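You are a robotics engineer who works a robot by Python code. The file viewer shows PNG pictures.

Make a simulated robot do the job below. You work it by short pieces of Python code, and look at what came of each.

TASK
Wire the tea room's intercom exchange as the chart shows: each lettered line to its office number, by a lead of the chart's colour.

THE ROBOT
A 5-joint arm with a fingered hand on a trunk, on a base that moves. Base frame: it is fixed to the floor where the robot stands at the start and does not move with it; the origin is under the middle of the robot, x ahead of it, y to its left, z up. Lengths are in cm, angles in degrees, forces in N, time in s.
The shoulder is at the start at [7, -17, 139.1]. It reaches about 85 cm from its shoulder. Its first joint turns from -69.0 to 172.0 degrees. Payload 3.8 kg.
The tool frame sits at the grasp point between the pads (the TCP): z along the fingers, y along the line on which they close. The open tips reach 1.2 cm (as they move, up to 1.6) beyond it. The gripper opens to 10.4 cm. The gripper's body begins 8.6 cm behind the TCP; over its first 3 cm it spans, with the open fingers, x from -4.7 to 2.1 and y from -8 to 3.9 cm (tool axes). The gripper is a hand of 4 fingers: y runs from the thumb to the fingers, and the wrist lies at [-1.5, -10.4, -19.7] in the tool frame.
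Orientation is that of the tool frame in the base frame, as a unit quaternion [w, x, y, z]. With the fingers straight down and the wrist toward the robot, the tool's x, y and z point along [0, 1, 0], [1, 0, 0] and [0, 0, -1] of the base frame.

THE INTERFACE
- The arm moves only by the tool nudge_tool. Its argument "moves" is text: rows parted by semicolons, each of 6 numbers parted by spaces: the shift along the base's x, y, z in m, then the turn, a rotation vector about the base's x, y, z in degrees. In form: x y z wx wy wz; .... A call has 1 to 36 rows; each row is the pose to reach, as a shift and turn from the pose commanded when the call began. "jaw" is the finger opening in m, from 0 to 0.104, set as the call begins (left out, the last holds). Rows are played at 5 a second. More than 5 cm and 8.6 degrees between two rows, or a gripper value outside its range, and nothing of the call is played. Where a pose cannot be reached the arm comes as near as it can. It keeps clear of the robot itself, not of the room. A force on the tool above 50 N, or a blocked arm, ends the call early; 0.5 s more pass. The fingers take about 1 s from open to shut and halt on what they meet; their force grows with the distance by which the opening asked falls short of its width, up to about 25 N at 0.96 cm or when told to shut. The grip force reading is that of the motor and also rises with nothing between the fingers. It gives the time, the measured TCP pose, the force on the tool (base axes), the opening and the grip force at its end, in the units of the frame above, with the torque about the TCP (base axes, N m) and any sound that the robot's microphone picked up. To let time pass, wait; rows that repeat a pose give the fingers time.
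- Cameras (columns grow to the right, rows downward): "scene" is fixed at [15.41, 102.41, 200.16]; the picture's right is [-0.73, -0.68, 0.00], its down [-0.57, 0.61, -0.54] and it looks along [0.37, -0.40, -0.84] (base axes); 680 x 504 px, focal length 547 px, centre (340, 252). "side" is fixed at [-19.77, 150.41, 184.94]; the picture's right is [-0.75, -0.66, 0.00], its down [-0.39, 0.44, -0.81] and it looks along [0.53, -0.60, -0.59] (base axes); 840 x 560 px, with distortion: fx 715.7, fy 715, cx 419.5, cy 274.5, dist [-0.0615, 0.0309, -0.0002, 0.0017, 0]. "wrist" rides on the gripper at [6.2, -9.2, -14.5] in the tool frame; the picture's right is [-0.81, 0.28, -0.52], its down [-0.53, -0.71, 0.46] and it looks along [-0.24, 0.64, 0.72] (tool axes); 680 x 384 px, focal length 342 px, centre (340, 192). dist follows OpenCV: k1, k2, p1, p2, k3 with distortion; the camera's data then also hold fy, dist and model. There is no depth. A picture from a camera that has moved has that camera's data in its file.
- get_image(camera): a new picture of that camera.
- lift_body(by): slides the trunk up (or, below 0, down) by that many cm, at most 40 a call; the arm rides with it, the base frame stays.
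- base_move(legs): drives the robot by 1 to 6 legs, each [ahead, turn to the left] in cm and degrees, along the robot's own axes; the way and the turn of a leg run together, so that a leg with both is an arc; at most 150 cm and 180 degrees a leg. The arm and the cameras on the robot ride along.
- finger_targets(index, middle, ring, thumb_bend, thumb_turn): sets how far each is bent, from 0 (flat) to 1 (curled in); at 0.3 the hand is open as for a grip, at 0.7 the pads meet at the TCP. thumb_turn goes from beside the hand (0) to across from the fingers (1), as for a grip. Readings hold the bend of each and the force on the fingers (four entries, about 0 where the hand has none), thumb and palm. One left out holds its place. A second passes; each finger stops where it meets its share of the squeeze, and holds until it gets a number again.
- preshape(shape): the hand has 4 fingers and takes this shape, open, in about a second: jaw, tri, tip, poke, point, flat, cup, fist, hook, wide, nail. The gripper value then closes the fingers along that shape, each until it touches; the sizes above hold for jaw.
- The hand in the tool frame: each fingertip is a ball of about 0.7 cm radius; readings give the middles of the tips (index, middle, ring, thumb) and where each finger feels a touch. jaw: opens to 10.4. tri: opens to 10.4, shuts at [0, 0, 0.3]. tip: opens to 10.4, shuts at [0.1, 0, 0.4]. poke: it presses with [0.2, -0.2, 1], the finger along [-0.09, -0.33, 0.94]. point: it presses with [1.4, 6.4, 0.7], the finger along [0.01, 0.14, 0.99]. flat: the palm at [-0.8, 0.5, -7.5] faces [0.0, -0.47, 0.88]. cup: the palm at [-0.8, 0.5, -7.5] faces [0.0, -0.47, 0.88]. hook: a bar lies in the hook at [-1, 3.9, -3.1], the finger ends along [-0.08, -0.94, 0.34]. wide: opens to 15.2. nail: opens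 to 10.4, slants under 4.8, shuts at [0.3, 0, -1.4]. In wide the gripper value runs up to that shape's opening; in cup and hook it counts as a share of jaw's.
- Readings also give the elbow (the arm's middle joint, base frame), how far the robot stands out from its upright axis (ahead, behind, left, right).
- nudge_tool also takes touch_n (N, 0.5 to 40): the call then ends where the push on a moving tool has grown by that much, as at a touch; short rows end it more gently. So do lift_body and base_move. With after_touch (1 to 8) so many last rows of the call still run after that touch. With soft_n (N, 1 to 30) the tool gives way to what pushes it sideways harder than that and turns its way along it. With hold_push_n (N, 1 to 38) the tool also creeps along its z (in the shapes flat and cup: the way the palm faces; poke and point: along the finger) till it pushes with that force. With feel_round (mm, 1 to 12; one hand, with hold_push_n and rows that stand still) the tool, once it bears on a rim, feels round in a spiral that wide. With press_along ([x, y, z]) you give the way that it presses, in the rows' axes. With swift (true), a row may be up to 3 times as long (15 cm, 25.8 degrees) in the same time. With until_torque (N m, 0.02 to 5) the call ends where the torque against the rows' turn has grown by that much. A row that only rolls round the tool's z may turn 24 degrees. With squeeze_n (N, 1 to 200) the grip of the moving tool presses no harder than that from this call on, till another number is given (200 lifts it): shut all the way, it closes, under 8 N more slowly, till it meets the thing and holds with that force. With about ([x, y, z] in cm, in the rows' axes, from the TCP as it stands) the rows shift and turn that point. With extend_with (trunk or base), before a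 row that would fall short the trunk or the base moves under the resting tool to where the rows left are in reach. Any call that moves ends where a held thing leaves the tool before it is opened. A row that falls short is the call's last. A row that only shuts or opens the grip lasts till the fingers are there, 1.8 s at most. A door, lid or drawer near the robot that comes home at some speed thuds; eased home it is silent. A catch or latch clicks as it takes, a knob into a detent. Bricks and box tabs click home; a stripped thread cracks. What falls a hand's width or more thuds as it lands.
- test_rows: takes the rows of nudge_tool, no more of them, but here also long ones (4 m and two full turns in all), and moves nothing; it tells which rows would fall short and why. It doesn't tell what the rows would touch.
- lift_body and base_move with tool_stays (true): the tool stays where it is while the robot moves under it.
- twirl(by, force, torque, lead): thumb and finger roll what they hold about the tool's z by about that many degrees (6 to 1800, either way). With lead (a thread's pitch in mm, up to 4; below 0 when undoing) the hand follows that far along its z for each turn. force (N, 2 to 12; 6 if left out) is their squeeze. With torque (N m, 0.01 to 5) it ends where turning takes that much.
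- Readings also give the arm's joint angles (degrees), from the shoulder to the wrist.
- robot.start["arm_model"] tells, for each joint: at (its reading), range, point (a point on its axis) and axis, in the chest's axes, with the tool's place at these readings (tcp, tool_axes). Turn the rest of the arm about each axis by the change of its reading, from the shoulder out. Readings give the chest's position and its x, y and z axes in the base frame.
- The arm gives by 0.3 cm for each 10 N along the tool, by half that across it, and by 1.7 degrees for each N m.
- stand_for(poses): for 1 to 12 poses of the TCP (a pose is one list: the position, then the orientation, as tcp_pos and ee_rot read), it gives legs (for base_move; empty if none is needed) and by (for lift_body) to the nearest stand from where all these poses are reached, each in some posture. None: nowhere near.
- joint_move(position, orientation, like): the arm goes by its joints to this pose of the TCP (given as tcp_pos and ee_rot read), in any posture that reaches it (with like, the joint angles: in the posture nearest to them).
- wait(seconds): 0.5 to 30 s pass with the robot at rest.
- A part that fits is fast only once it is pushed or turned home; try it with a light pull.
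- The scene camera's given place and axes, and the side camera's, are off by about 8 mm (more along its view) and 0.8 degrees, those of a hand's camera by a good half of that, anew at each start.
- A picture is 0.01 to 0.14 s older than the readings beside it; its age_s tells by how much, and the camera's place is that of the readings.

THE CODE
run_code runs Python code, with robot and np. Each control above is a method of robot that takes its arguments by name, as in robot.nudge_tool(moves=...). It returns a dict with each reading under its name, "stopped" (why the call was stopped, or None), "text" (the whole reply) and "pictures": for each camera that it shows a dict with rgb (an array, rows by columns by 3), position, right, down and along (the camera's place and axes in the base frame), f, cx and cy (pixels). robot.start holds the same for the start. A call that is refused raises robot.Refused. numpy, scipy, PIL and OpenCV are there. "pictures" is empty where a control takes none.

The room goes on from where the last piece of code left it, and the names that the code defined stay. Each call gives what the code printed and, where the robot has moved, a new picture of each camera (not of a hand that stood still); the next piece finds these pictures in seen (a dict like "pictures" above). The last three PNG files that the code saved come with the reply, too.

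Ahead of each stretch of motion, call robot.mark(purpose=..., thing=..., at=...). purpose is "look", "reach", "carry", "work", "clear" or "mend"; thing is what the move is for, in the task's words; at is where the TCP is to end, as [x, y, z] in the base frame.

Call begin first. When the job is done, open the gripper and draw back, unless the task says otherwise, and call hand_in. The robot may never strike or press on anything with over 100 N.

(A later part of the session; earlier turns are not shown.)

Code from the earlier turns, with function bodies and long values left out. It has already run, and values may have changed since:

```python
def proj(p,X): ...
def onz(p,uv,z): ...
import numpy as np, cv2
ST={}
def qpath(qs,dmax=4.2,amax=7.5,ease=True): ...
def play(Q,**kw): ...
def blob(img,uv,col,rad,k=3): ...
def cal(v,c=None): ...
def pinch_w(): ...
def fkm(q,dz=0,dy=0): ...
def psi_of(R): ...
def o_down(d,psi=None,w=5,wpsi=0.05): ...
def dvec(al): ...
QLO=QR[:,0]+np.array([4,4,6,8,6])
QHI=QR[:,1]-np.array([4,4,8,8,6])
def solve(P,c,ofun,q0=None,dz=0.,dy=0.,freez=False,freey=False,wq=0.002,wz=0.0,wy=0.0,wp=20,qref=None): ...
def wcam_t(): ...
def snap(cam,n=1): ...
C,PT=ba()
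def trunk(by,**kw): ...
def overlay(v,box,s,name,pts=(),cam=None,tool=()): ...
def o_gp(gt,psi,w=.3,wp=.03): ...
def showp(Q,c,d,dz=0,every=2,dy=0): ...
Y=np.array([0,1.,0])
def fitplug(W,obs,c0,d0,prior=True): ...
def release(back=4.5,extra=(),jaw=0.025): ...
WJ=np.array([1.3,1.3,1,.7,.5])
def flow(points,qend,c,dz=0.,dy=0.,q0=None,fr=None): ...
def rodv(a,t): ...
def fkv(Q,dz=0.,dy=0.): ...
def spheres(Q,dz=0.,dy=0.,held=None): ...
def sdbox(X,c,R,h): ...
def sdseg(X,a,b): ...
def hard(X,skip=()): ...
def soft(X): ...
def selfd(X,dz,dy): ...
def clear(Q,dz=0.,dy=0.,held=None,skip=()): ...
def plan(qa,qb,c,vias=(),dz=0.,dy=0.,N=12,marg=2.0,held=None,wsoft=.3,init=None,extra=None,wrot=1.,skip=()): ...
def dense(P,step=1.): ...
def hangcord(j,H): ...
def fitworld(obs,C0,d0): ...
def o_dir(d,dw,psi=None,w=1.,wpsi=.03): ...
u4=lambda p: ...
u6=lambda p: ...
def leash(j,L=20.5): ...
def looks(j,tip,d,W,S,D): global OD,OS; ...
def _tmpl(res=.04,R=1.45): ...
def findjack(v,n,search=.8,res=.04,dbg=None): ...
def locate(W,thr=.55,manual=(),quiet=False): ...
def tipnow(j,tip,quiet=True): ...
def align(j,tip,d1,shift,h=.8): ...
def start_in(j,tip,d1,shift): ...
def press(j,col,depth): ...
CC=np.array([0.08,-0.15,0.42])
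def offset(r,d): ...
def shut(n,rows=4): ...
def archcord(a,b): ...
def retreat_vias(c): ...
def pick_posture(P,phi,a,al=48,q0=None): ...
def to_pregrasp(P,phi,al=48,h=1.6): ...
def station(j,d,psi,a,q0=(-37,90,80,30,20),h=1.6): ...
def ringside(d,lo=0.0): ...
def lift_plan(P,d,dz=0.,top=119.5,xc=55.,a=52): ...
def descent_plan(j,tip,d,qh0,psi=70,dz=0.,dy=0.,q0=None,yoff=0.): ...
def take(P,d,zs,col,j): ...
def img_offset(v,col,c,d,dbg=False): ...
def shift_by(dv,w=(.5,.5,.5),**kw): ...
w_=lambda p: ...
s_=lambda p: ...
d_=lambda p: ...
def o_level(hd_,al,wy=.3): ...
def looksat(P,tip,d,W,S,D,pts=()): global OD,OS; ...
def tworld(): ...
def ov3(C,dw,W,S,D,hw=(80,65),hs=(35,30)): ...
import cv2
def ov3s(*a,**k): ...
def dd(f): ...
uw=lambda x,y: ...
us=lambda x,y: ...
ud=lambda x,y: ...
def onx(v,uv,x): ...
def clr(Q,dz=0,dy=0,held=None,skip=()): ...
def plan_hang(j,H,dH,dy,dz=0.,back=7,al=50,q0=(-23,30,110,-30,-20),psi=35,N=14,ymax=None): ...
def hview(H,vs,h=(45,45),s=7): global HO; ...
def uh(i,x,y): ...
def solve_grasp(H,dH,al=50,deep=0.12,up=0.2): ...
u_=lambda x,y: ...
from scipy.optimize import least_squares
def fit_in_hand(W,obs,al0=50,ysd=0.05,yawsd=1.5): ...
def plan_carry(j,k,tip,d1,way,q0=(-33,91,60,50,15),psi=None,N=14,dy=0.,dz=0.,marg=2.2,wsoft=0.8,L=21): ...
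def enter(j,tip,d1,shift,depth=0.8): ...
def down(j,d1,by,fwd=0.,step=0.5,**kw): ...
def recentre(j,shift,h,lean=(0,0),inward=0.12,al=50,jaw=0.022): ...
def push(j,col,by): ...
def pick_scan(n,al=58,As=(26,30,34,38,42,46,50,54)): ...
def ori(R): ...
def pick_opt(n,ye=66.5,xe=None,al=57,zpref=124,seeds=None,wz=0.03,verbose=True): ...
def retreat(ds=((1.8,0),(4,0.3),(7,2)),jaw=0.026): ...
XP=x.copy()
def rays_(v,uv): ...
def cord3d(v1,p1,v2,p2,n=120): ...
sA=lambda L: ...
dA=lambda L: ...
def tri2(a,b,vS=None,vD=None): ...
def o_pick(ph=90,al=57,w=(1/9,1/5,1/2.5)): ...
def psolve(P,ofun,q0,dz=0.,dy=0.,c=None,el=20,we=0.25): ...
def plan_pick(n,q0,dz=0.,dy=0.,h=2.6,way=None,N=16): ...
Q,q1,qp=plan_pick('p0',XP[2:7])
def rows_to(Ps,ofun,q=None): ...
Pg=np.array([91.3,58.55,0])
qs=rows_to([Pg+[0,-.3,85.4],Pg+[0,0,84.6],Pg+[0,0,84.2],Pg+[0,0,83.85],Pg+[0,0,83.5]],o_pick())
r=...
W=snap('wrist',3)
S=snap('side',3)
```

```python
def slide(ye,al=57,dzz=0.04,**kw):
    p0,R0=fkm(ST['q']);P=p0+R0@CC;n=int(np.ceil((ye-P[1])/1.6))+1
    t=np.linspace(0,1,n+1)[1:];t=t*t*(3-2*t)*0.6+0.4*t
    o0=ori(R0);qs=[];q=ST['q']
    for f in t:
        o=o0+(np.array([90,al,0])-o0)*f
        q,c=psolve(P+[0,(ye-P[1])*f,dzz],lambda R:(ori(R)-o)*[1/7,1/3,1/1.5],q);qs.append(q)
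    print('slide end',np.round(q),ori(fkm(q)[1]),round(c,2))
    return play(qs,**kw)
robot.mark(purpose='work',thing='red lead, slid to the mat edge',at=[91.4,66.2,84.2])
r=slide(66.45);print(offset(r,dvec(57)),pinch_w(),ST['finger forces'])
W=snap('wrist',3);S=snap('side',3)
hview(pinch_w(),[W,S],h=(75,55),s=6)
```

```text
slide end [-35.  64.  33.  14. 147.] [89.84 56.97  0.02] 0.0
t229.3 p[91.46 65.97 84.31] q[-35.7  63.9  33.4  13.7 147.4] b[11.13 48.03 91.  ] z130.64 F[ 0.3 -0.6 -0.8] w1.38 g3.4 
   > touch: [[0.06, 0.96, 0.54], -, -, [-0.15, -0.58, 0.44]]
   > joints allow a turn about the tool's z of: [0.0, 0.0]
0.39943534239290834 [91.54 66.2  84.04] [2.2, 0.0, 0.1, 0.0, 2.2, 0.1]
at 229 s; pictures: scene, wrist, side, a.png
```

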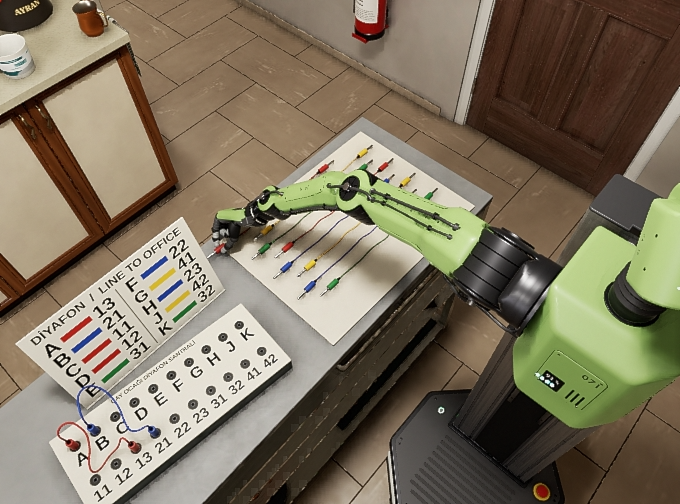

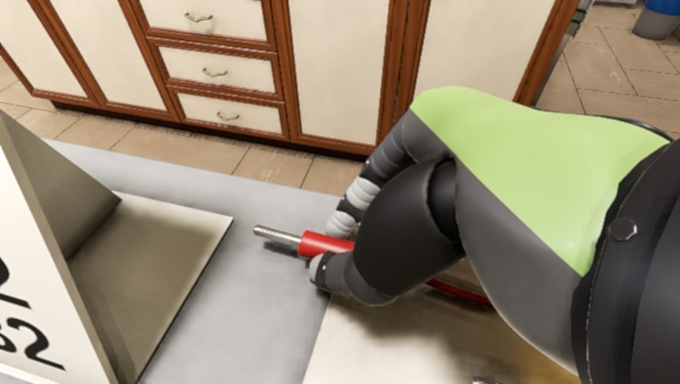

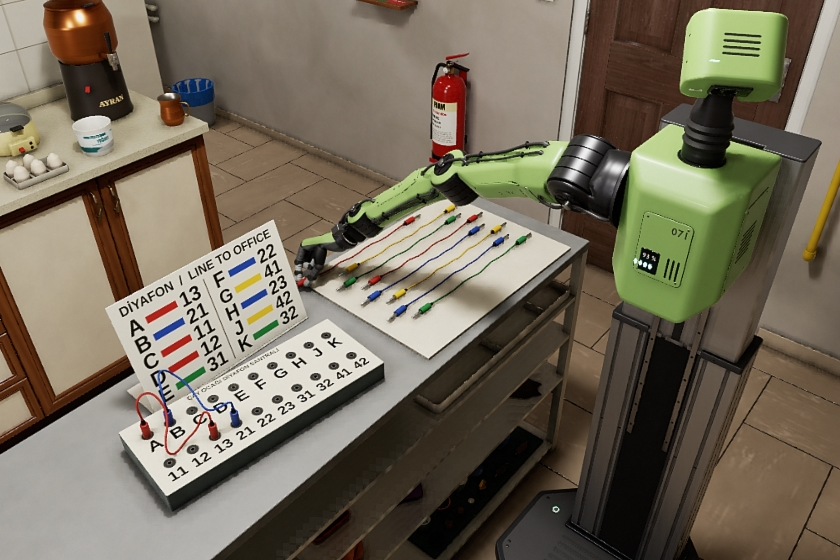

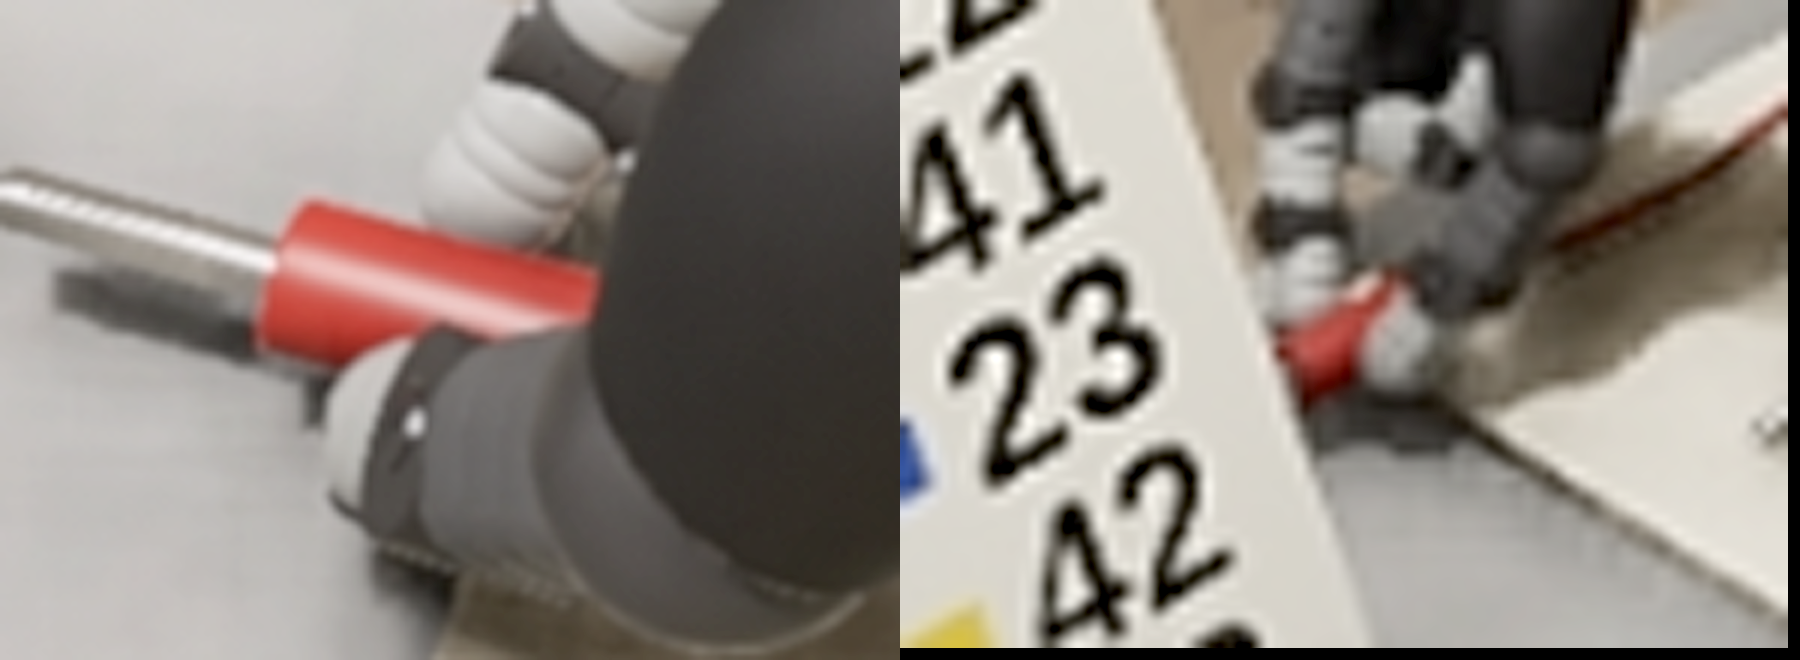

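```python
def edge_y(W,z=82.95,xr=(3,9)):
    """mat's edge (y) in the wrist picture, on the thumb side of the pinch"""
    P=W['tp']+W['tR']@CC;out=[]
    img=np.array(W['rgb'],np.float32)
    for dx in np.arange(xr[0],xr[1],0.5):
        ys=np.arange(64.0,67.5,0.03);u=proj(cal(W),np.c_[np.full(len(ys),P[0]-dx),ys,np.full(len(ys),z)]).astype(np.float32)
        if u[:,1].max()>382: continue
        v=cv2.remap(img,u[None,:,0],u[None,:,1],cv2.INTER_LINEAR)[0];s=(v[:,0]-v[:,2])/(v.sum(1)+1)
        g=np.convolve(s,np.r_[-np.ones(6),np.ones(6)],'same');g[:8]=0;g[-8:]=0
        out.append(ys[g.argmax()])
    print('edge',np.round(out,2));return float(np.median(out))
ey=edge_y(W)
t_,d_=fit_in_hand(W,[(0.3,np.array([258.,230.3]),0.6),(None,uh(0,240,262),0.4),(2.85,uh(0,287,274),0.6)],57)
Cw=W['tp']+W['tR']@(t_-4.35*d_);print('centre past edge',Cw[1]-ey,'pinch past edge',(W['tp']+W['tR']@CC)[1]-ey,Cw,W['tR']@d_)
```

```text
edge [65.71 65.74 65.71 65.74 65.74 65.77]
alpha 62.0 yaw -1.1 along 0.10 offset 0.04 y -0.01 ct [0.04 0.07 0.35] res [ 0.5 -0.1 -0.1 -0.5  0.1 -0.2 -0.7]
centre past edge 0.58790269015131 pinch past edge 0.5536996212217957 [91.67 66.33 84.05] [-0.02  1.    0.08]
at 229 s; pictures: none, as the robot has not moved
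```

```python
r=shift_by((0,0.27,-0.03))
p0,R0=fkm(ST['q']);P=p0+R0@CC;o0=ori(R0)
qs=[ST['q'].copy()]+rows_to([P+[0,0,-.3],P+[0,0,-.6],P+[0,0,-.9],P+[0,0,-1.1]],lambda R:(ori(R)-[90,57,0])*[1/7,1/3,1/1.5])
r=play(qs,jaw=0.019,touch_n=2.5)
print('pinch',ST['p']+ST['R']@CC,tworld(),ori(ST['R']))
W=snap('wrist',3);S=snap('side',3)
hview(pinch_w(),[W,S],h=(85,55),s=5)
```

```text
t229.9 p[91.35 66.45 84.18] q[-35.5  63.9  33.8  13.2 147.3] b[11.13 48.03 91.  ] z130.64 F[-0.4 -0.9 -0.4] w1.38 g3.1 
   > touch: [[0.04, 0.9, 0.52], -, -, [-0.11, -0.63, 0.37]]
   > joints allow a turn about the tool's z of: [0.0, 0.0]
t232.1 p[91.42 66.25 83.34] q[-33.1  62.2  33.2  10.9 146.7] b[11.13 48.03 91.  ] z130.64 F[0.  1.5 0.5] w2.07 g0.1 STOP: stopped in row 5: the force on the tool changed by as much as was asked; the commanded pose now lies on the row's line, as far along as the tool got
   > touch: [[-0.57, 1.95, 0.13], -, -, [-0.62, -1.92, 0.89]]
   > joints allow a turn about the tool's z of: [0.0, -10.0]
   > stopped in row 5: the force on the tool changed by as much as was asked; the commanded pose now lies on the row's line, as far along as the tool got
pinch [91.29 66.56 83.03] [array([93.12, 66.35, 83.03]), array([89.69, 66.54, 83.14])] [87.09 56.35  0.39]
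at 232 s; pictures: scene, wrist, side, a.png
```

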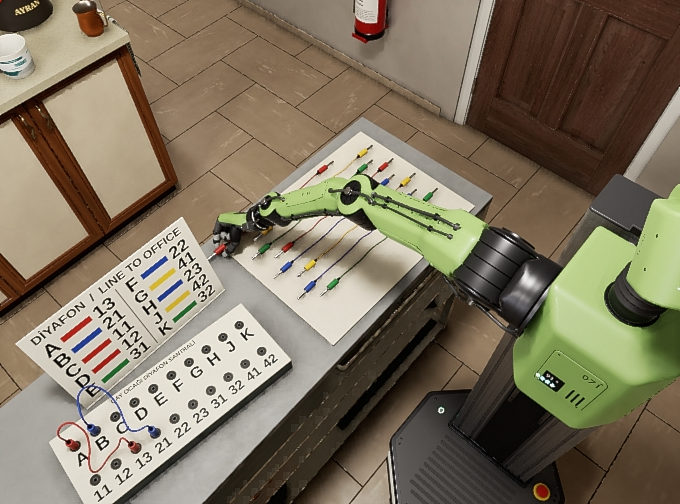

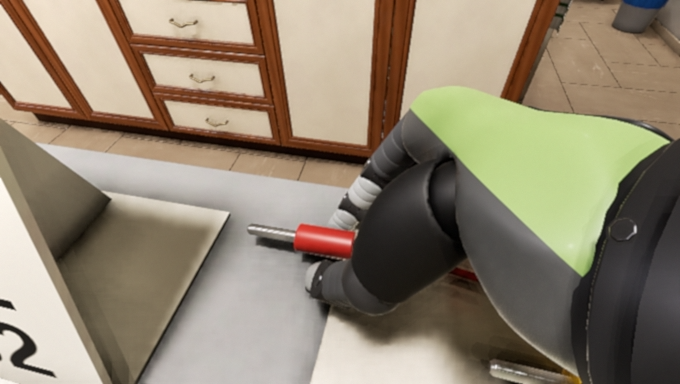

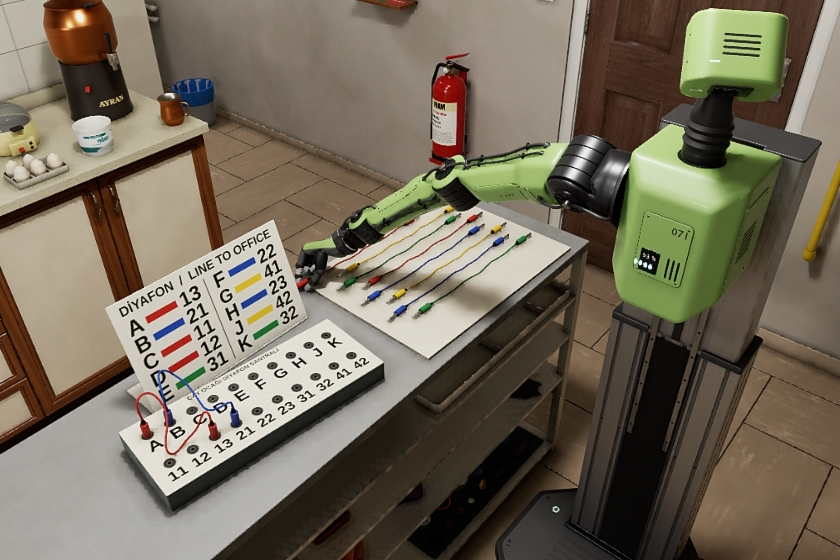

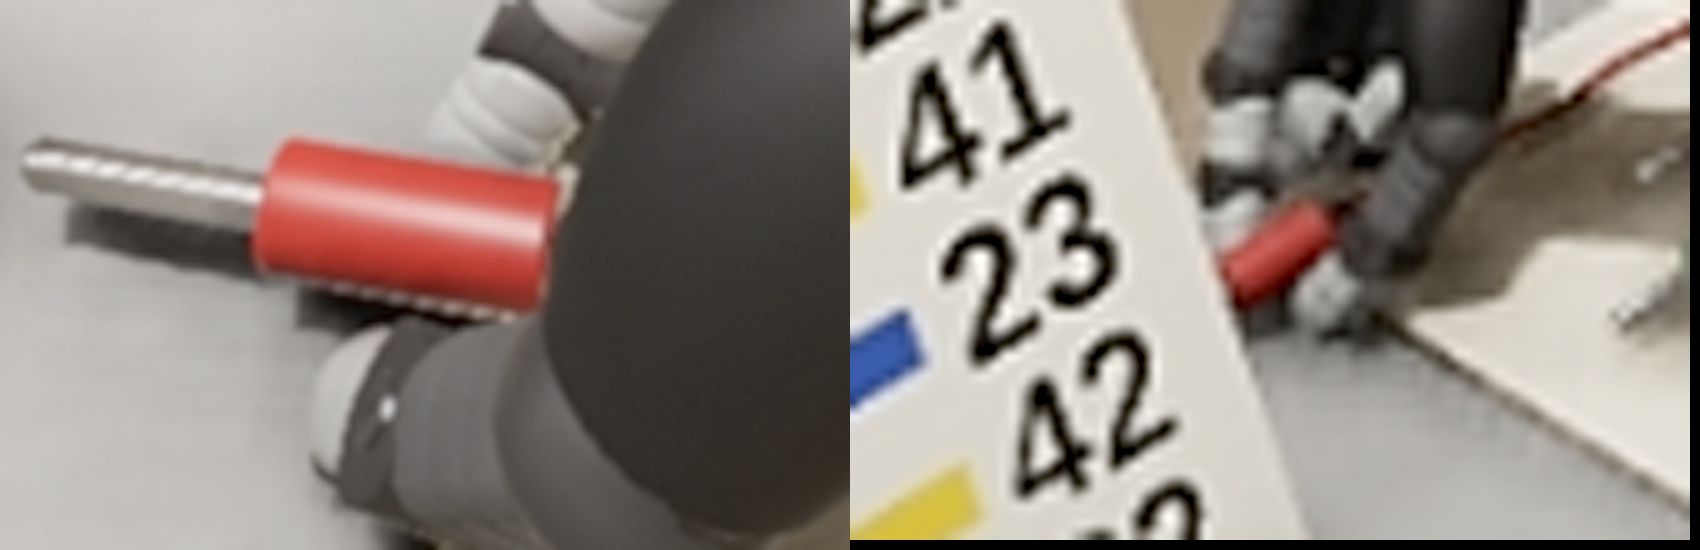

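```python
def fit_edge(W,obs,ey,zax):
    def un(x):
        d=np.array([np.sin(x[3])*np.cos(x[2]),np.cos(x[3])*np.cos(x[2]),-np.sin(x[2])])
        return np.array([x[0],x[1],zax-(x[1]-ey)*np.tan(x[2])]),d
    def res(x):
        C,d=un(x);o=[]
        for s,uv,sg in obs: o+=list((proj(cal(W),(C+(4.35-s)*d)[None])[0]-uv)/sg)
        return np.r_[o,x[3]/0.04]
    P=W['tp'];s=least_squares(res,[P[0],ey+.8,.1,0]);C,d=un(s.x);print(C,d,'tilt %.1f'%np.degrees(s.x[2]),np.round(s.fun,1));return C,d
ey=edge_y(W)
C,dw=fit_edge(W,[(0.3,uh(0,46,167),.5),(2.85,uh(0,278,206),.5),(5.85,uh(0,552,248),1.)],ey,83.62)
print(W['tR'].T@(C-W['tp']),W['tR'].T@dw)
```

```text
edge [65.89 64.81 65.71 65.71 65.74 65.71]
[91.61 66.67 83.64] [-0.04  1.    0.02] tilt -1.4 [ 0.5  0.1 -0.8 -0.4  0.6  0.6 -1.1]
[ 0.63  0.09 -0.08] [ 0.84 -0.09  0.53]
at 232 s; pictures: none, as the robot has not moved
```

```python
T=np.array([91.5,66.5,83.53])
for al in (48,50):
    q,c=psolve(T,lambda R:(ori(R)-[91,al,0])*[1/7,1/1.5,1/2],ST['q']);print(np.round(q),ori(fkm(q)[1]),c)
q,c=psolve(T,lambda R:(ori(R)-[91,48,0])*[1/7,1/1.5,1/2],ST['q'])
robot.mark(purpose='reach',thing='red lead',at=[float(v) for v in fkm(q)[0]])
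r=play(qpath([ST['q'],q],dmax=1,amax=4))
r=shut(5.5,4);d1=dvec(ori(ST['R'])[1]);print(offset(r,d1),pinch_w(),ori(ST['R']))
W=snap('wrist',3);S=snap('side',3);D=snap('scene',2)
looksat(pinch_w(),CC+4.5*d1,d1,W,S,D)
```

```text
[-22.  59.  18.  25. 143.] [87.32 48.65 -0.82] 0.4401669840768669
[-23.  59.  20.  24. 142.] [88.43 50.16 -0.05] 0.0810945537586304
t233.2 p[91.66 66.06 83.74] q[-22.4  58.9  18.2  25.  142.4] b[11.13 48.02 91.  ] z130.60 F[0.7 0.4 0.2] w2.04 g0.0 
   > joints allow a turn about the tool's z of: [0.0, 0.0]
t234.7 p[91.66 66.1  83.74] q[-22.4  59.   18.3  24.9 142.4] b[11.13 48.03 91.  ] z130.62 F[ 0.4 -0.3  0.5] w1.10 g6.3 
   > mean force: [0.04, 0.11, 0.13]
   > touch: [[0.07, 0.82, 0.34], -, -, [-0.01, -0.65, 0.31]]
   > joints allow a turn about the tool's z of: [0.0, 0.0]
0.0019296286998073987 [91.61 66.38 83.52] [87.49 49.01 -0.68]
at 235 s; pictures: scene, wrist, side, a.png
```

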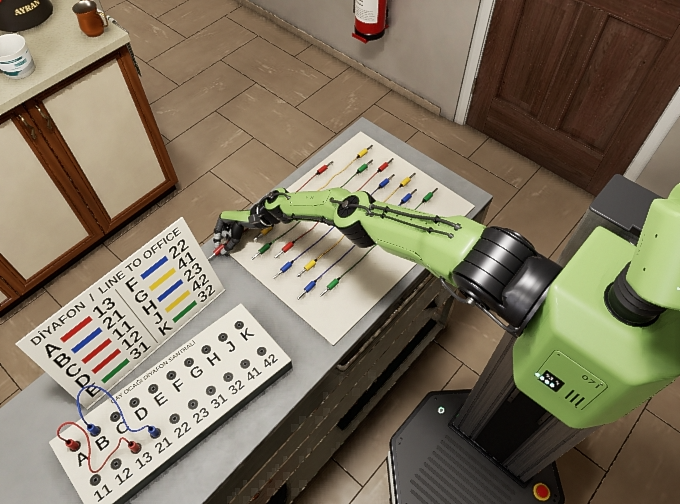

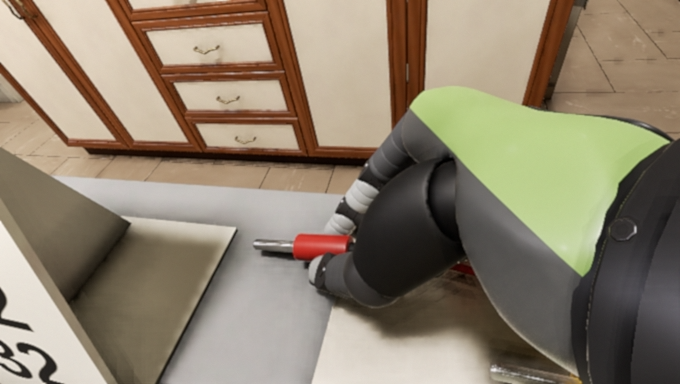

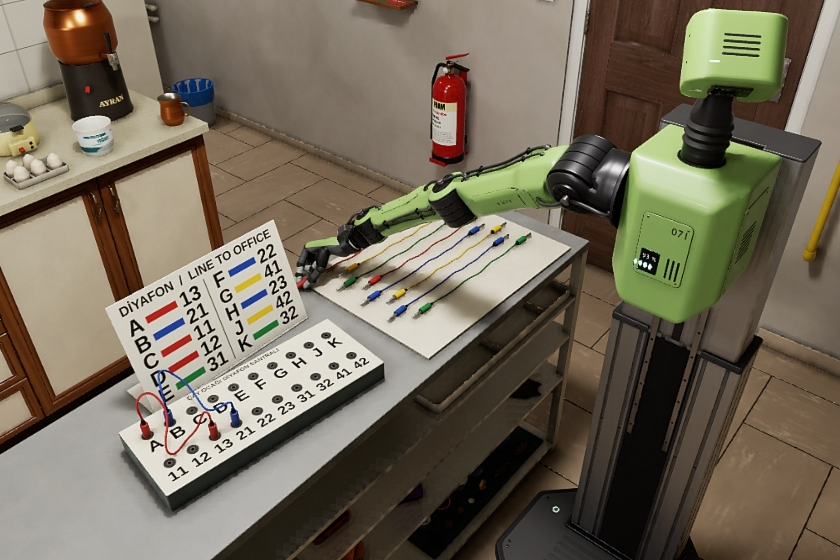

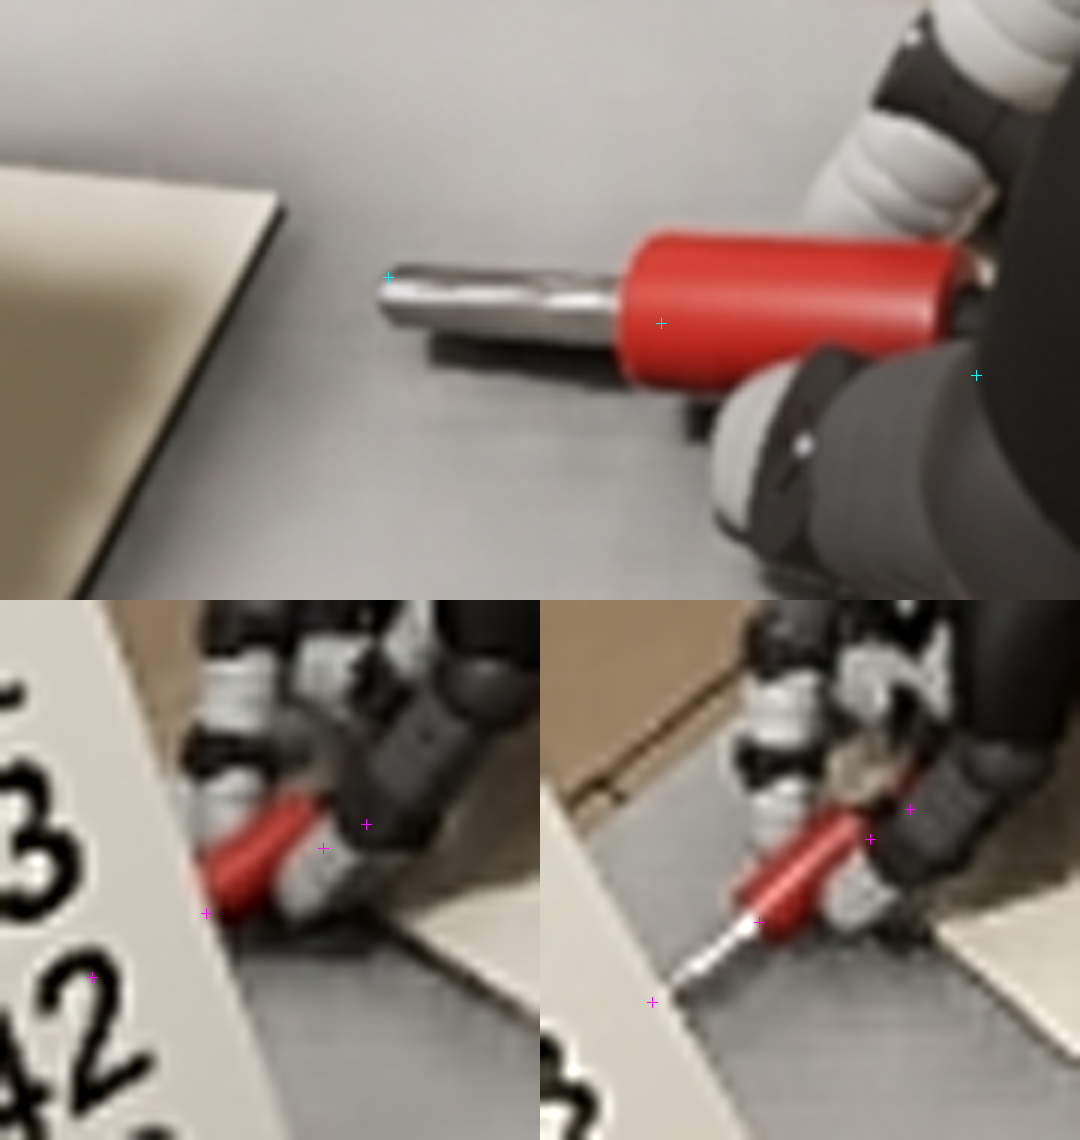

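```python
def fit_in_hand(W,obs,al0=50,ysd=0.05,yawsd=1.5,yb=0.17):
    ct=(np.array(W['tips'])[0]+np.array(W['tips'])[3])/2+[0,yb,0]
    cam=wcam_t()
    def un(x):
        al,yaw,s,off,y=x
        d=np.array([np.sin(np.radians(al)),np.tan(np.radians(yaw)),np.cos(np.radians(al))]);d/=np.linalg.norm(d)
        n=np.array([-d[2],0,d[0]])
        return ct+off*n+[0,y,0]+(4.35+s)*d,d
    def res(x):
        t,d=un(x);o=[]
        for s,uv,sg in obs:
            if s is None:
                a,b=proj(cam,np.array([t,t-5*d]));e=(b-a)/np.linalg.norm(b-a);o.append(((uv-a)[0]*e[1]-(uv-a)[1]*e[0])/sg)
            else: o+=list((proj(cam,(t-s*d)[None])[0]-uv)/sg)
        return np.r_[o,x[4]/ysd,x[1]/yawsd]
    s=least_squares(res,[al0,0,0,0,0]);t,d=un(s.x)
    print('alpha %.1f yaw %.1f along %.2f offset %.2f y %.2f'%tuple(s.x),'ct',ct,'res',np.round(s.fun,1))
    return t,d
tip,d1=fit_in_hand(W,[(0.3,uw(410,295),0.4),(None,uw(600,308),0.4),(2.85,uw(648,308),0.8),(5.85,uw(960,322),1.0)])
for psi in (60,70,80,90):
  for a in (44,47,50):
    q,z,dy,c=station('11',dvec(50),psi,a)
    print(psi,a,np.round(q),round(z,1),clr([q],z-ST['cp'][2]-4.5,dy))
Q=lift_plan(pinch_w(),d1);print(len(Q),clr(Q[2:],held=tip));showp(Q,CC,d1)
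```

```text
alpha 42.9 yaw -2.7 along 0.42 offset -0.10 y -0.02 ct [0.06 0.11 0.35] res [ 0.3  0.2 -0.7 -0.   0.2 -0.7  0.8 -0.3 -1.8]
60 44 [-35.  74.  80.  23.   4.] 129.5 {'table': (2.2, 0, 2), 'panel': (-2.4, 0, 2), '13': (-0.7, 0, 6), '21': (-0.0, 0, 15), 'soft': (-2.3, 0, 15)}
60 47 [-34.  80.  81.  21.   9.] 125.9 {'table': (2.2, 0, 2), 'panel': (-2.4, 0, 2), '13': (-0.7, 0, 6), '21': (-0.0, 0, 15), 'soft': (-2.3, 0, 15)}
60 50 [-32.  86.  83.  19.  15.] 121.7 {'table': (2.2, 0, 2), 'panel': (-2.4, 0, 2), '13': (-0.7, 0, 6), '21': (-0.0, 0, 15), 'soft': (-2.3, 0, 15)}
70 44 [-37.  80.  75.  36.   3.] 126.9 {'table': (2.2, 0, 2), 'panel': (-2.4, 0, 2), '13': (-1.7, 0, 14), '21': (0.9, 0, 15), 'soft': (-1.6, 0, 6)}
70 47 [-35.  85.  76.  34.   8.] 123.4 {'table': (2.2, 0, 2), 'panel': (-2.4, 0, 2), '13': (-1.7, 0, 14), '21': (0.9, 0, 15), 'soft': (-1.6, 0, 6)}
70 50 [-33.  90.  76.  34.  14.] 119.2 {'table': (2.2, 0, 2), 'panel': (-2.4, 0, 2), '13': (-1.7, 0, 14), '21': (0.9, 0, 15), 'soft': (-1.6, 0, 6)}
80 44 [-38.  85.  70.  49.   2.] 123.6 {'table': (2.2, 0, 2), 'panel': (-2.4, 0, 2), '13': (-1.8, 0, 14), 'soft': (-1.0, 0, 14)}
80 47 [-36.  90.  70.  48.   7.] 119.9 {'table': (2.2, 0, 2), 'panel': (-2.4, 0, 2), '13': (-1.8, 0, 14), 'soft': (-1.0, 0, 14)}
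80 50 [-33.  95.  70.  49.  13.] 115.3 {'table': (2.2, 0, 2), 'panel': (-2.4, 0, 2), '13': (-1.8, 0, 14), 'soft': (-1.0, 0, 14)}
90 44 [-39.  91.  64.  62.   2.] 119.4 {'table': (2.2, 0, 2), 'panel': (-2.4, 0, 2), '13': (-0.3, 0, 14), 'soft': (-0.9, 0, 14)}
90 47 [-36.  95.  63.  63.   7.] 115.0 {'table': (2.2, 0, 2), 'panel': (-2.4, 0, 2), '13': (-0.3, 0, 14), 'soft': (-0.9, 0, 14)}
90 50 [-32. 101.  62.  65.  14.] 108.8 {'table': (2.2, 0, 2), 'panel': (-2.4, 0, 2), '13': (-0.3, 0, 14), 'soft': (-0.9, 0, 14)}
36 {'chart': (1.8, 9, 9)}
[-24  60  19  27 141] pinch [91.6 66.5 84.6] pin [-0.06  0.99 -0.12] g [-0.64 -0.    0.77] psi 91
[-31  66  19  37 136] pinch [91.4 66.8 88.9] pin [-0.29  0.93 -0.21] g [-0.57 -0.05  0.82] psi 101
[-37  71  19  47 131] pinch [90.6 67.2 93. ] pin [-0.49  0.82 -0.3 ] g [-0.49 -0.06  0.87] psi 113
[-43  76  18  59 126] pinch [88.5 67.7 96.3] pin [-0.67  0.65 -0.36] g [-0.44 -0.03  0.9 ] psi 130
[-48  81  16  71 120] pinch [86.2 67.6 99.9] pin [-0.81  0.44 -0.4 ] g [-0.4   0.03  0.92] psi 151
[-54  86  14  81 115] pinch [ 84.4  68.  103.3] pin [-0.87  0.19 -0.45] g [-0.34  0.1   0.93] psi 177
[-59  91  14  89 108] pinch [ 82.   68.4 105.2] pin [-0.9  -0.05 -0.44] g [-0.34  0.16  0.93] psi -161
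[-59  93  14 102 101] pinch [ 78.2  68.6 107.7] pin [-0.9  -0.25 -0.34] g [-0.44  0.13  0.89] psi -156
[-58  94  16 107  90] pinch [ 76.3  68.8 108.2] pin [-0.83 -0.42 -0.36] g [-0.43  0.02  0.9 ] psi -154
[-59  92  25 107  76] pinch [ 73.4  68.4 105. ] pin [-0.75 -0.55 -0.38] g [-0.42 -0.11  0.9 ] psi -158
[-59  93  32 107  64] pinch [ 70.6  70.1 103.7] pin [-0.64 -0.63 -0.45] g [-0.34 -0.25  0.91] psi -165
[-57  96  39 107  54] pinch [ 67.7  73.3 104. ] pin [-0.52 -0.67 -0.54] g [-0.21 -0.35  0.91] psi -174
[-55  99  44 107  43] pinch [ 65.2  76.7 105. ] pin [-0.4  -0.65 -0.65] g [-0.05 -0.42  0.91] psi 175
[-52 103  49 105  33] pinch [ 63.   80.6 106.4] pin [-0.28 -0.57 -0.78] g [ 0.14 -0.41  0.9 ] psi 161
[-50 108  53 102  23] pinch [ 60.9  85.  108.3] pin [-0.16 -0.44 -0.89] g [ 0.33 -0.34  0.88] psi 148
[-46 113  57  98  13] pinch [ 58.9  89.7 110.9] pin [-0.04 -0.26 -0.96] g [ 0.5  -0.2   0.84] psi 136
[-43 119  59  93   4] pinch [ 57.   94.4 114.2] pin [ 0.08 -0.06 -0.99] g [ 0.61 -0.01  0.79] psi 127
[-39 124  61  88  -3] pinch [ 55.4  99.  118.4] pin [ 0.19  0.15 -0.97] g [0.66 0.2  0.73] psi 119
[-38 126  61  87  -5] pinch [ 55.  100.  119.5] pin [ 0.22  0.21 -0.95] g [0.66 0.26 0.71] psi 118
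at 235 s; pictures: none, as the robot has not moved
```

```python
def gof(R): return R.T@np.array([0,0,-1.])
for P in ((90,66,100),(88,66,112),(86,66,120),(78,68,123),(68,74,124),(60,85,122),(55,98,120)):
    s=''
    for g in ((-.5,.3,.8),(0,.5,.85),(.35,.4,.85),(.66,.26,.7)):
        g=np.array(g);g/=np.linalg.norm(g);best=None
        for q0 in ((-40,80,20,60,120),(-40,110,20,80,60),(-40,125,40,90,0),(-20,130,60,20,100)):
            q,c=psolve(np.array(P,float),lambda R:(gof(R)-g)*8,q0,el=15)
            if best is None or c<best[1]-.01: best=(q,c)
        s+=' | %s c%.1f'%(np.round(best[0]).astype(int),best[1])
    print(P,s)
```

```text
(90, 66, 100)  | [-56  81  16  60 165] c0.0 | [-62  88  19  66  85] c4.6 | [-62  87  18  78  15] c0.3 | [-49  80  14  82   1] c0.1
(88, 66, 112)  | [-62  94  14  84  68] c7433.3 | [-62  94  14  84  68] c7424.9 | [-62  94  14  84  68] c7424.9 | [-62  94  14  84  67] c7433.5
(86, 66, 120)  | [-48  95  14 104  68] c21616.5 | [-48  95  14 104  68] c21616.4 | [-47  95  14 104  68] c21616.6 | [-47  95  14 104  67] c21624.6
(78, 68, 123)  | [-33  90  14 107 157] c12041.5 | [-33  90  14 107 157] c12065.6 | [-33  90  14 107 157] c12087.3 | [-33  90  14 107 157] c12110.9
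(68, 74, 124)  | [-20  90  24 107 158] c5808.4 | [-20  90  24 107 158] c5837.6 | [-20  90  24 107 158] c5859.5 | [-20  90  24 107 158] c5881.8
(60, 85, 122)  | [-39 113  45 107 128] c4.7 | [-38 113  46 107 125] c26.2 | [-27 106  51 107  91] c37.9 | [-19 100  52 107  83] c45.1
(55, 98, 120)  | [-44 130  53  79 141] c0.0 | [-57 141  38  97 102] c5.4 | [-50 134  46 107 -12] c3.4 | [-46 129  51 102 -21] c0.0
at 235 s; pictures: none, as the robot has not moved
```

```python
DZ=17.
for P in ((91,66,108),(89,66,116),(86,66,121),(80,67,124),(68,74,126),(60,85,128),(55,96,130),(55,96,136)):
    s=''
    for g in ((-.5,.3,.8),(0,.5,.85),(.35,.4,.85),(.66,.26,.7)):
        g=np.array(g);g/=np.linalg.norm(g);best=None
        for q0 in ((-40,80,20,60,120),(-40,110,20,80,60),(-40,125,40,90,0),(-20,130,60,20,100)):
            q,c=psolve(np.array(P,float),lambda R:(gof(R)-g)*8,q0,dz=DZ,el=15)
            if best is None or c<best[1]-.01: best=(q,c)
        s+=' | %s c%.1f'%(np.round(best[0]).astype(int),best[1])
    print(P,s)
for psi in (70,80,90,100):
  for a in (41,44,47):
    q,z,dy,c=station('11',dvec(50),psi,a)
    print(psi,a,np.round(q),round(z,1),clr([q],z-ST['cp'][2],dy))
```

```text
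(91, 66, 108)  | [-51  74  31  33 166] c0.3 | [-62  85  38  38  62] c6.4 | [-62  84  38  42  40] c0.3 | [-44  73  26  57   7] c0.0
(89, 66, 116)  | [-56  81  18  61 162] c0.0 | [-62  88  21  66  87] c4.5 | [-62  86  20  79  11] c0.4 | [-48  79  15  83  -2] c0.0
(86, 66, 121)  | [-62  90  14  85  72] c89.2 | [-62  90  14  86  68] c83.5 | [-62  90  14  87  66] c84.5 | [-62  90  14  87  63] c93.8
(80, 67, 124)  | [-62  93  14 103  72] c92.2 | [-62  93  14 103  69] c95.1 | [-62  93  14 104  65] c100.0 | [-62  93  14 105  62] c112.3
(68, 74, 126)  | [-60 101  32 107 115] c3.2 | [-62 102  31 107 119] c21.4 | [-62 102  31 107 119] c40.7 | [-58 100  32 107 112] c63.8
(60, 85, 128)  | [-62 122  44 102 102] c1.4 | [-62 122  44 101 106] c17.7 | [-46 107  53 107  20] c19.3 | [-39  98  55 107   2] c10.4
(55, 96, 130)  | [-49 127  58  73 132] c0.0 | [-58 137  49  87 101] c6.8 | [-57 131  50 103 -21] c4.6 | [-60 131  45 106 -41] c0.0
(55, 96, 136)  | [-47 131  51  85 130] c0.0 | [-55 138  43  97 101] c7.5 | [-49 130  49 107  -9] c5.1 | [-49 128  50 107 -27] c0.1
70 41 [-39.  76.  73.  38.  -1.] 129.9 {'panel': (2.1, 0, 2), 'soft': (-0.8, 0, 1)}
70 44 [-37.  80.  75.  36.   3.] 126.9 {'panel': (2.1, 0, 2), 'soft': (-0.8, 0, 1)}
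70 47 [-35.  85.  76.  34.   8.] 123.4 {'panel': (2.1, 0, 2), 'soft': (-0.8, 0, 1)}
80 41 [-40.  81.  69.  50.  -2.] 126.7 {'panel': (2.1, 0, 2), 'soft': (-0.5, 0, 1)}
80 44 [-38.  85.  70.  49.   2.] 123.6 {'panel': (2.1, 0, 2), 'soft': (-0.5, 0, 1)}
80 47 [-36.  90.  70.  48.   7.] 119.9 {'panel': (2.1, 0, 2), 'soft': (-0.5, 0, 1)}
90 41 [-42.  87.  64.  63.  -3.] 122.8 {'panel': (2.1, 0, 2), '13': (1.4, 0, 12), 'soft': (-1.1, 0, 5)}
90 44 [-39.  91.  64.  62.   2.] 119.4 {'panel': (2.1, 0, 2), '13': (1.4, 0, 12), 'soft': (-1.1, 0, 5)}
90 47 [-36.  95.  63.  63.   7.] 115.0 {'panel': (2.1, 0, 2), '13': (1.4, 0, 12), 'soft': (-1.1, 0, 5)}
100 41 [-43.  93.  58.  76.  -4.] 118.1 {'panel': (2.1, 0, 2), '13': (1.0, 0, 12), 'soft': (-1.4, 0, 5)}
100 44 [-39.  97.  57.  77.   1.] 113.8 {'panel': (2.1, 0, 2), '13': (1.0, 0, 12), 'soft': (-1.4, 0, 5)}
100 47 [-34. 102.  55.  80.   8.] 107.3 {'panel': (2.1, 0, 2), '13': (1.0, 0, 12), 'soft': (-1.4, 0, 5)}
at 235 s; pictures: none, as the robot has not moved
```

```python
QLO[0]=-64
def gpath(way,dz=0.,dy=0.,q0=None,wp=1.5,wg=9,N=None,smooth=0.09):
    """way: list of (pinch point, gravity direction in the tool). One smooth joint path near all of them."""
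    q0=ST['q'] if q0 is None else q0
    P=np.array([w[0] for w in way],float);Gs=np.array([np.array(w[1])/np.linalg.norm(w[1]) for w in way]);n=len(way)
    init=np.array([w[2] for w in way],float)
    def res(x):
        K=x.reshape(n,5);F=np.vstack([q0,K]);p,R,_=fkv(K,dz,dy)
        g=-R[:,2,:];w=np.full((n,1),wp);w[-1]*=2;wg_=np.full((n,1),wg*1.);wg_[-1]*=2
        return np.r_[((p+R@CC-P)*w).ravel(),((g-Gs)*wg_).ravel(),(np.diff(F,axis=0)*WJ*0.03).ravel(),(np.diff(F,2,axis=0)*WJ*smooth).ravel()]
    lo=np.tile(QLO,n);hi=np.tile(QHI,n)
    s=least_squares(res,np.clip(init.ravel(),lo+.1,hi-.1),bounds=(lo,hi))
    return [np.array(q0)]+list(s.x.reshape(n,5))
way=[((91,66,106),(-.45,.25,.85),(-45,72,25,35,140)),((90,66,111),(-.05,.4,.9),(-58,82,28,50,100)),((88.5,66,115.5),(.3,.35,.88),(-62,86,22,70,60)),((85,66.5,119),(.45,.3,.85),(-60,88,16,88,30)),
     ((78,69,121.5),(.45,.3,.85),(-58,92,16,103,15)),((69,76,123.5),(.45,.3,.85),(-56,100,32,107,5)),((61,86,126),(.55,.3,.8),(-54,112,48,107,-10)),((55,97,127),(.66,.28,.7),(-56,130,50,100,-30))]
K=gpath(way,dz=DZ);Q=qpath(K,dmax=3.4);print(len(Q),clr(Q,DZ,held=tip));showp(Q,CC,d1,dz=DZ)
```

```text
42 {}
[-26  61  20  26 142] pinch [ 91.7  66.2 101.6] pin [-0.06  0.99 -0.14] g [-0.63  0.    0.78] psi 91
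[-38  67  26  31 141] pinch [ 91.1  66.  104.8] pin [-0.27  0.93 -0.27] g [-0.52  0.    0.85] psi 103
[-47  73  28  37 138] pinch [ 90.7  65.7 107.7] pin [-0.43  0.8  -0.41] g [-0.39  0.02  0.92] psi 117
[-52  77  28  40 129] pinch [ 90.6  65.6 109.3] pin [-0.55  0.64 -0.54] g [-0.25  0.02  0.97] psi 131
[-55  80  28  43 118] pinch [ 90.4  65.6 110.2] pin [-0.62  0.44 -0.64] g [-0.12  0.03  0.99] psi 155
[-58  82  28  47 107] pinch [ 90.   65.7 110.9] pin [-0.66  0.24 -0.72] g [-0.01  0.07  1.  ] psi -129
[-60  84  28  51  95] pinch [ 89.4  65.9 111.5] pin [-0.65  0.02 -0.76] g [0.06 0.11 0.99] psi -76
[-62  86  27  56  83] pinch [ 89.1  65.9 112.4] pin [-0.59 -0.17 -0.79] g [0.12 0.16 0.98] psi -53
[-63  87  25  62  70] pinch [ 89.1  65.9 113.5] pin [-0.48 -0.33 -0.81] g [0.18 0.2  0.96] psi -35
[-64  88  23  68  57] pinch [ 89.   66.  114.7] pin [-0.34 -0.45 -0.83] g [0.22 0.23 0.95] psi -19
[-64  89  22  74  43] pinch [ 88.6  66.  115.6] pin [-0.18 -0.5  -0.85] g [0.25 0.24 0.94] psi -1
[-64  89  19  81  29] pinch [ 87.9  66.  116.8] pin [-0.03 -0.5  -0.87] g [0.3  0.24 0.92] psi 18
[-64  89  17  88  15] pinch [ 86.8  66.2 118.1] pin [ 0.11 -0.44 -0.89] g [0.36 0.24 0.9 ] psi 37
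[-64  89  16  96   2] pinch [ 84.8  66.7 119. ] pin [ 0.2  -0.33 -0.92] g [0.42 0.21 0.88] psi 58
[-64  89  18 103  -8] pinch [ 81.3  68.  120. ] pin [ 0.19 -0.21 -0.96] g [0.5  0.14 0.85] psi 81
[-63  92  24 107 -17] pinch [ 77.3  71.4 120.3] pin [ 0.15 -0.08 -0.99] g [0.59 0.08 0.8 ] psi 99
[-61  96  33 107 -19] pinch [ 72.4  76.1 120.5] pin [ 0.06 -0.   -1.  ] g [0.66 0.01 0.75] psi 114
[-59 101  40 107 -22] pinch [ 67.7  80.7 122.1] pin [ 0.    0.06 -1.  ] g [ 0.72 -0.01  0.7 ] psi 125
[-58 108  46 107 -26] pinch [ 63.3  85.1 124.5] pin [-0.03  0.11 -0.99] g [0.75 0.02 0.66] psi 135
[-56 117  51 104 -29] pinch [ 58.8  89.5 126.6] pin [-0.02  0.16 -0.99] g [0.75 0.08 0.66] psi 142
[-55 125  55  94 -31] pinch [ 55.7  95.4 126.9] pin [ 0.11  0.26 -0.96] g [0.68 0.24 0.69] psi 138
[-55 127  56  91 -32] pinch [ 55.  97. 127.] pin [ 0.15  0.3  -0.94] g [0.65 0.29 0.7 ] psi 136
at 235 s; pictures: none, as the robot has not moved
```

```python
robot.mark(purpose='carry',thing='red lead',at=[55.,97.,127.])
r=trunk(DZ);print(offset(r,d1))
K=gpath(way);Q=qpath(K,dmax=4.0,amax=8.4,ease=False);print(len(Q))
r=play(Q);print(offset(r,d1))
W=snap('wrist',1);S=snap('side',1);D=snap('scene',1)
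looksat(pinch_w(),tip,d1,W,S,D)
```

```text
t237.2 p[ 91.65  66.17 100.56] q[-22.6  59.   18.5  24.9 142.9] b[11.13 48.03 91.  ] z147.46 F[-0.1  0.3 -0.6] w1.04 g5.1 
   > touch: [[0.16, 0.86, 0.45], -, -, [0.0, -0.68, 0.3]]
0.0057267217005518645
36
t245.2 p[ 54.65  96.78 127.3 ] q[-54.9 127.2  57.   90.9 -31.2] b[11.13 48.02 91.  ] z147.67 F[ 0.1  0.2 -0.7] w1.03 g5.6 
   > touch: [[0.16, 0.82, 0.43], -, -, [0.02, -0.71, 0.39]]
   > joints allow a turn about the tool's z of: [0.0, 0.0]
0.04537250682829073
at 245 s; pictures: scene, wrist, side, a.png
```

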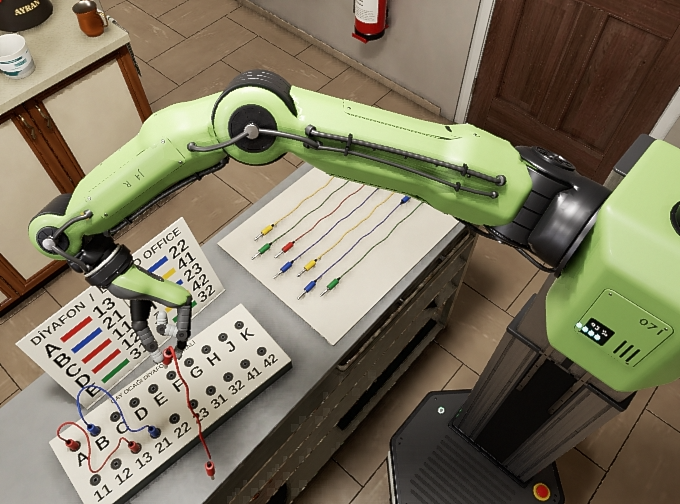

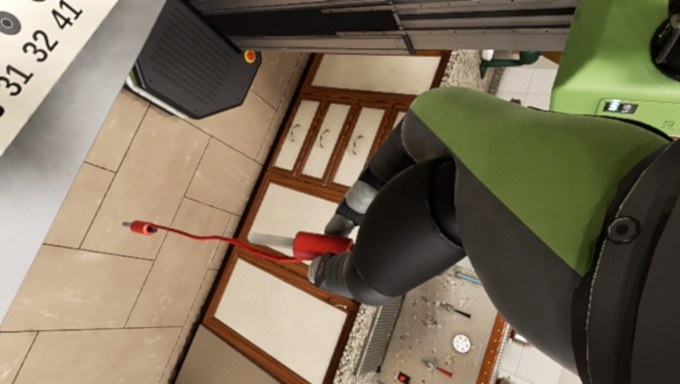

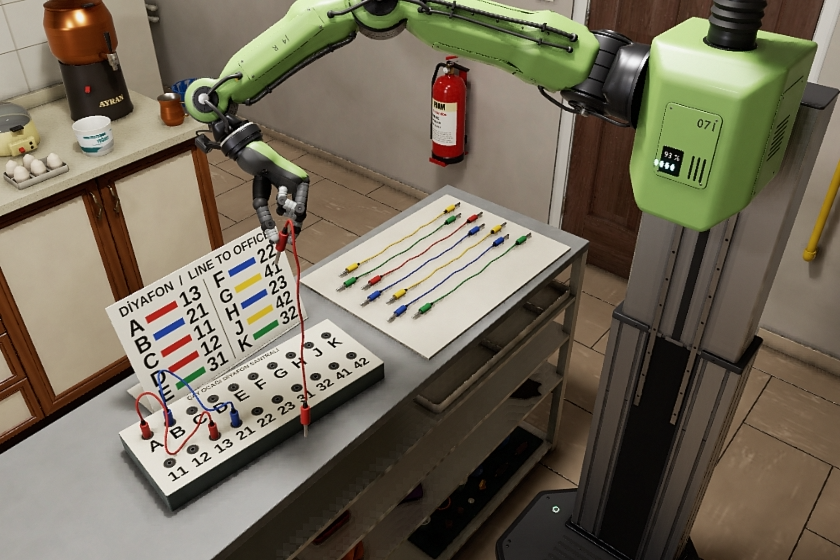

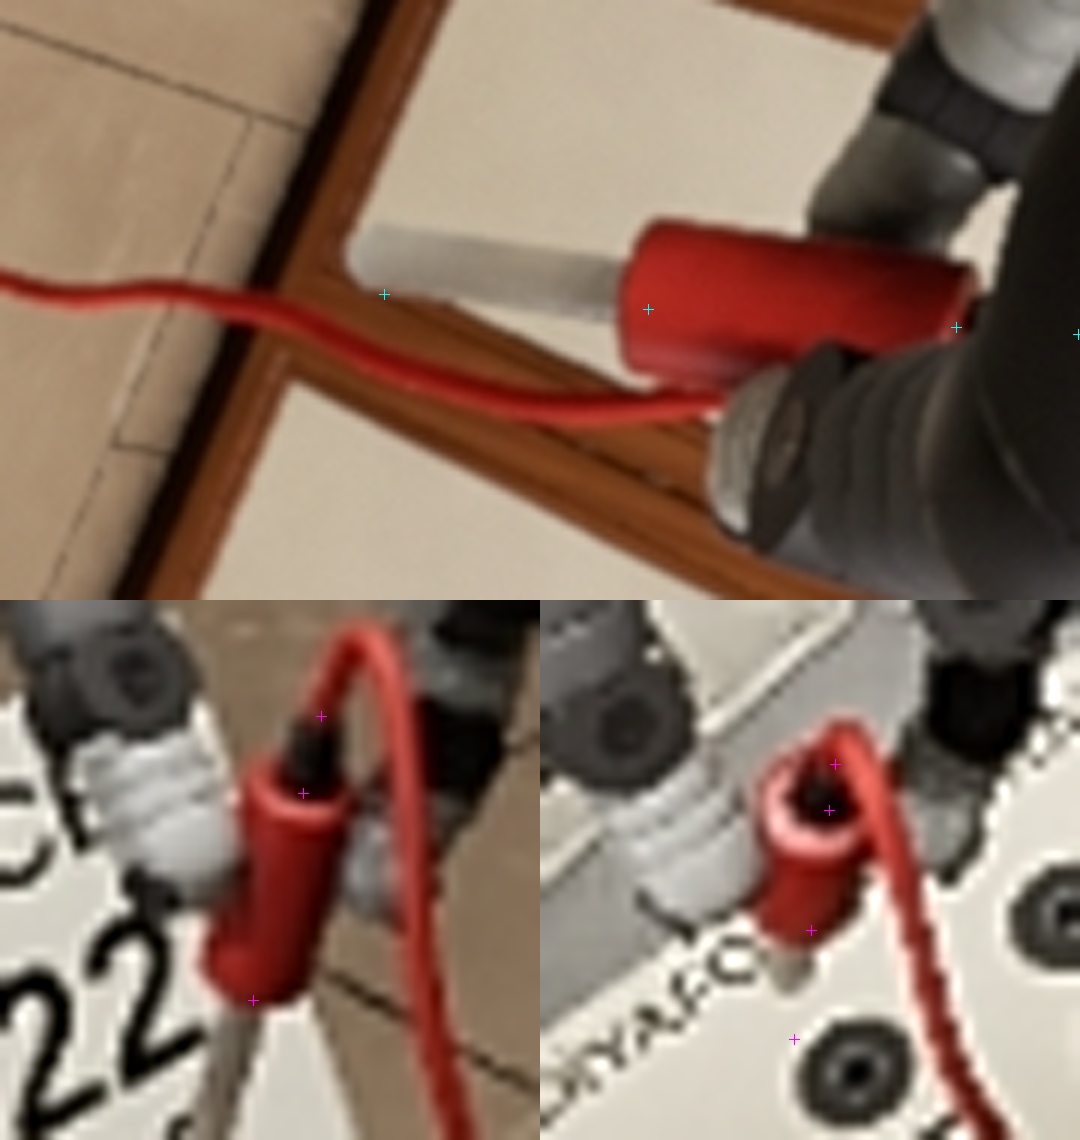

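```python
tip,d1=fit_in_hand(W,[(0.3,uw(380,256),0.4),(None,uw(600,290),0.4),(2.85,uw(644,297),0.8),(5.85,uw(960,340),1.2)])
print(tri2([(306,416)],[(210,468)]),pinch_w())
def plan_down(j,tip,d1,psi=78,a=44,xo=49.3,yoff=0.):
    qh0,zs,dy,_=station(j,d1,psi,a);dz=zs+4.8-ST['cp'][2]
    qh,_,_,c=solve(PT[j]+[0,0,1.9],tip,o_down(d1,psi,2,0.01),q0=qh0,dz=dz,dy=dy)
    print('hover',np.round(qh),'psi %.0f'%psi_of(fkm(qh)[1]),'dz %.1f dy %.1f'%(dz,dy),clr([qh],dz,dy,held=tip),'home',clr([qh],dz-4.8,dy))
    return qh,dz,dy
qh,dz,dy=plan_down('11',tip,d1)
y=PT['11'][1];g1=0.3*Y+0.95*d1
qa,_,_,c=solve([49.3,y+2,110],CC,o_gp(g1,110,0.2,0.02),q0=ST['q'],dz=dz,dy=dy);print(qa,c,fkm(qa,0,dy)[0],psi_of(fkm(qa)[1]))
```

```text
alpha 53.4 yaw -3.3 along 0.45 offset 0.00 y -0.02 ct [0.06 0.11 0.35] res [ 0.7 -0.  -0.2 -1.2 -0.3 -0.3  0.7 -0.4 -2.2]
(array([ 47.25, 102.42,  98.64]), np.float64(0.21112281783439307)) [ 54.54  96.99 127.03]
hover [-35.  79.  69.  47.   1.] psi 78 dz -17.7 dy 27.1 {'soft': (1.0, 0, 19)} home {'panel': (2.1, 0, 4), 'soft': (-0.6, 0, 1)}
[-48.59 122.18  68.99  90.13 -34.76] 0.2761049792354064 [ 49.94 120.77 127.94] 145.05839086782635
at 245 s; pictures: none, as the robot has not moved
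```

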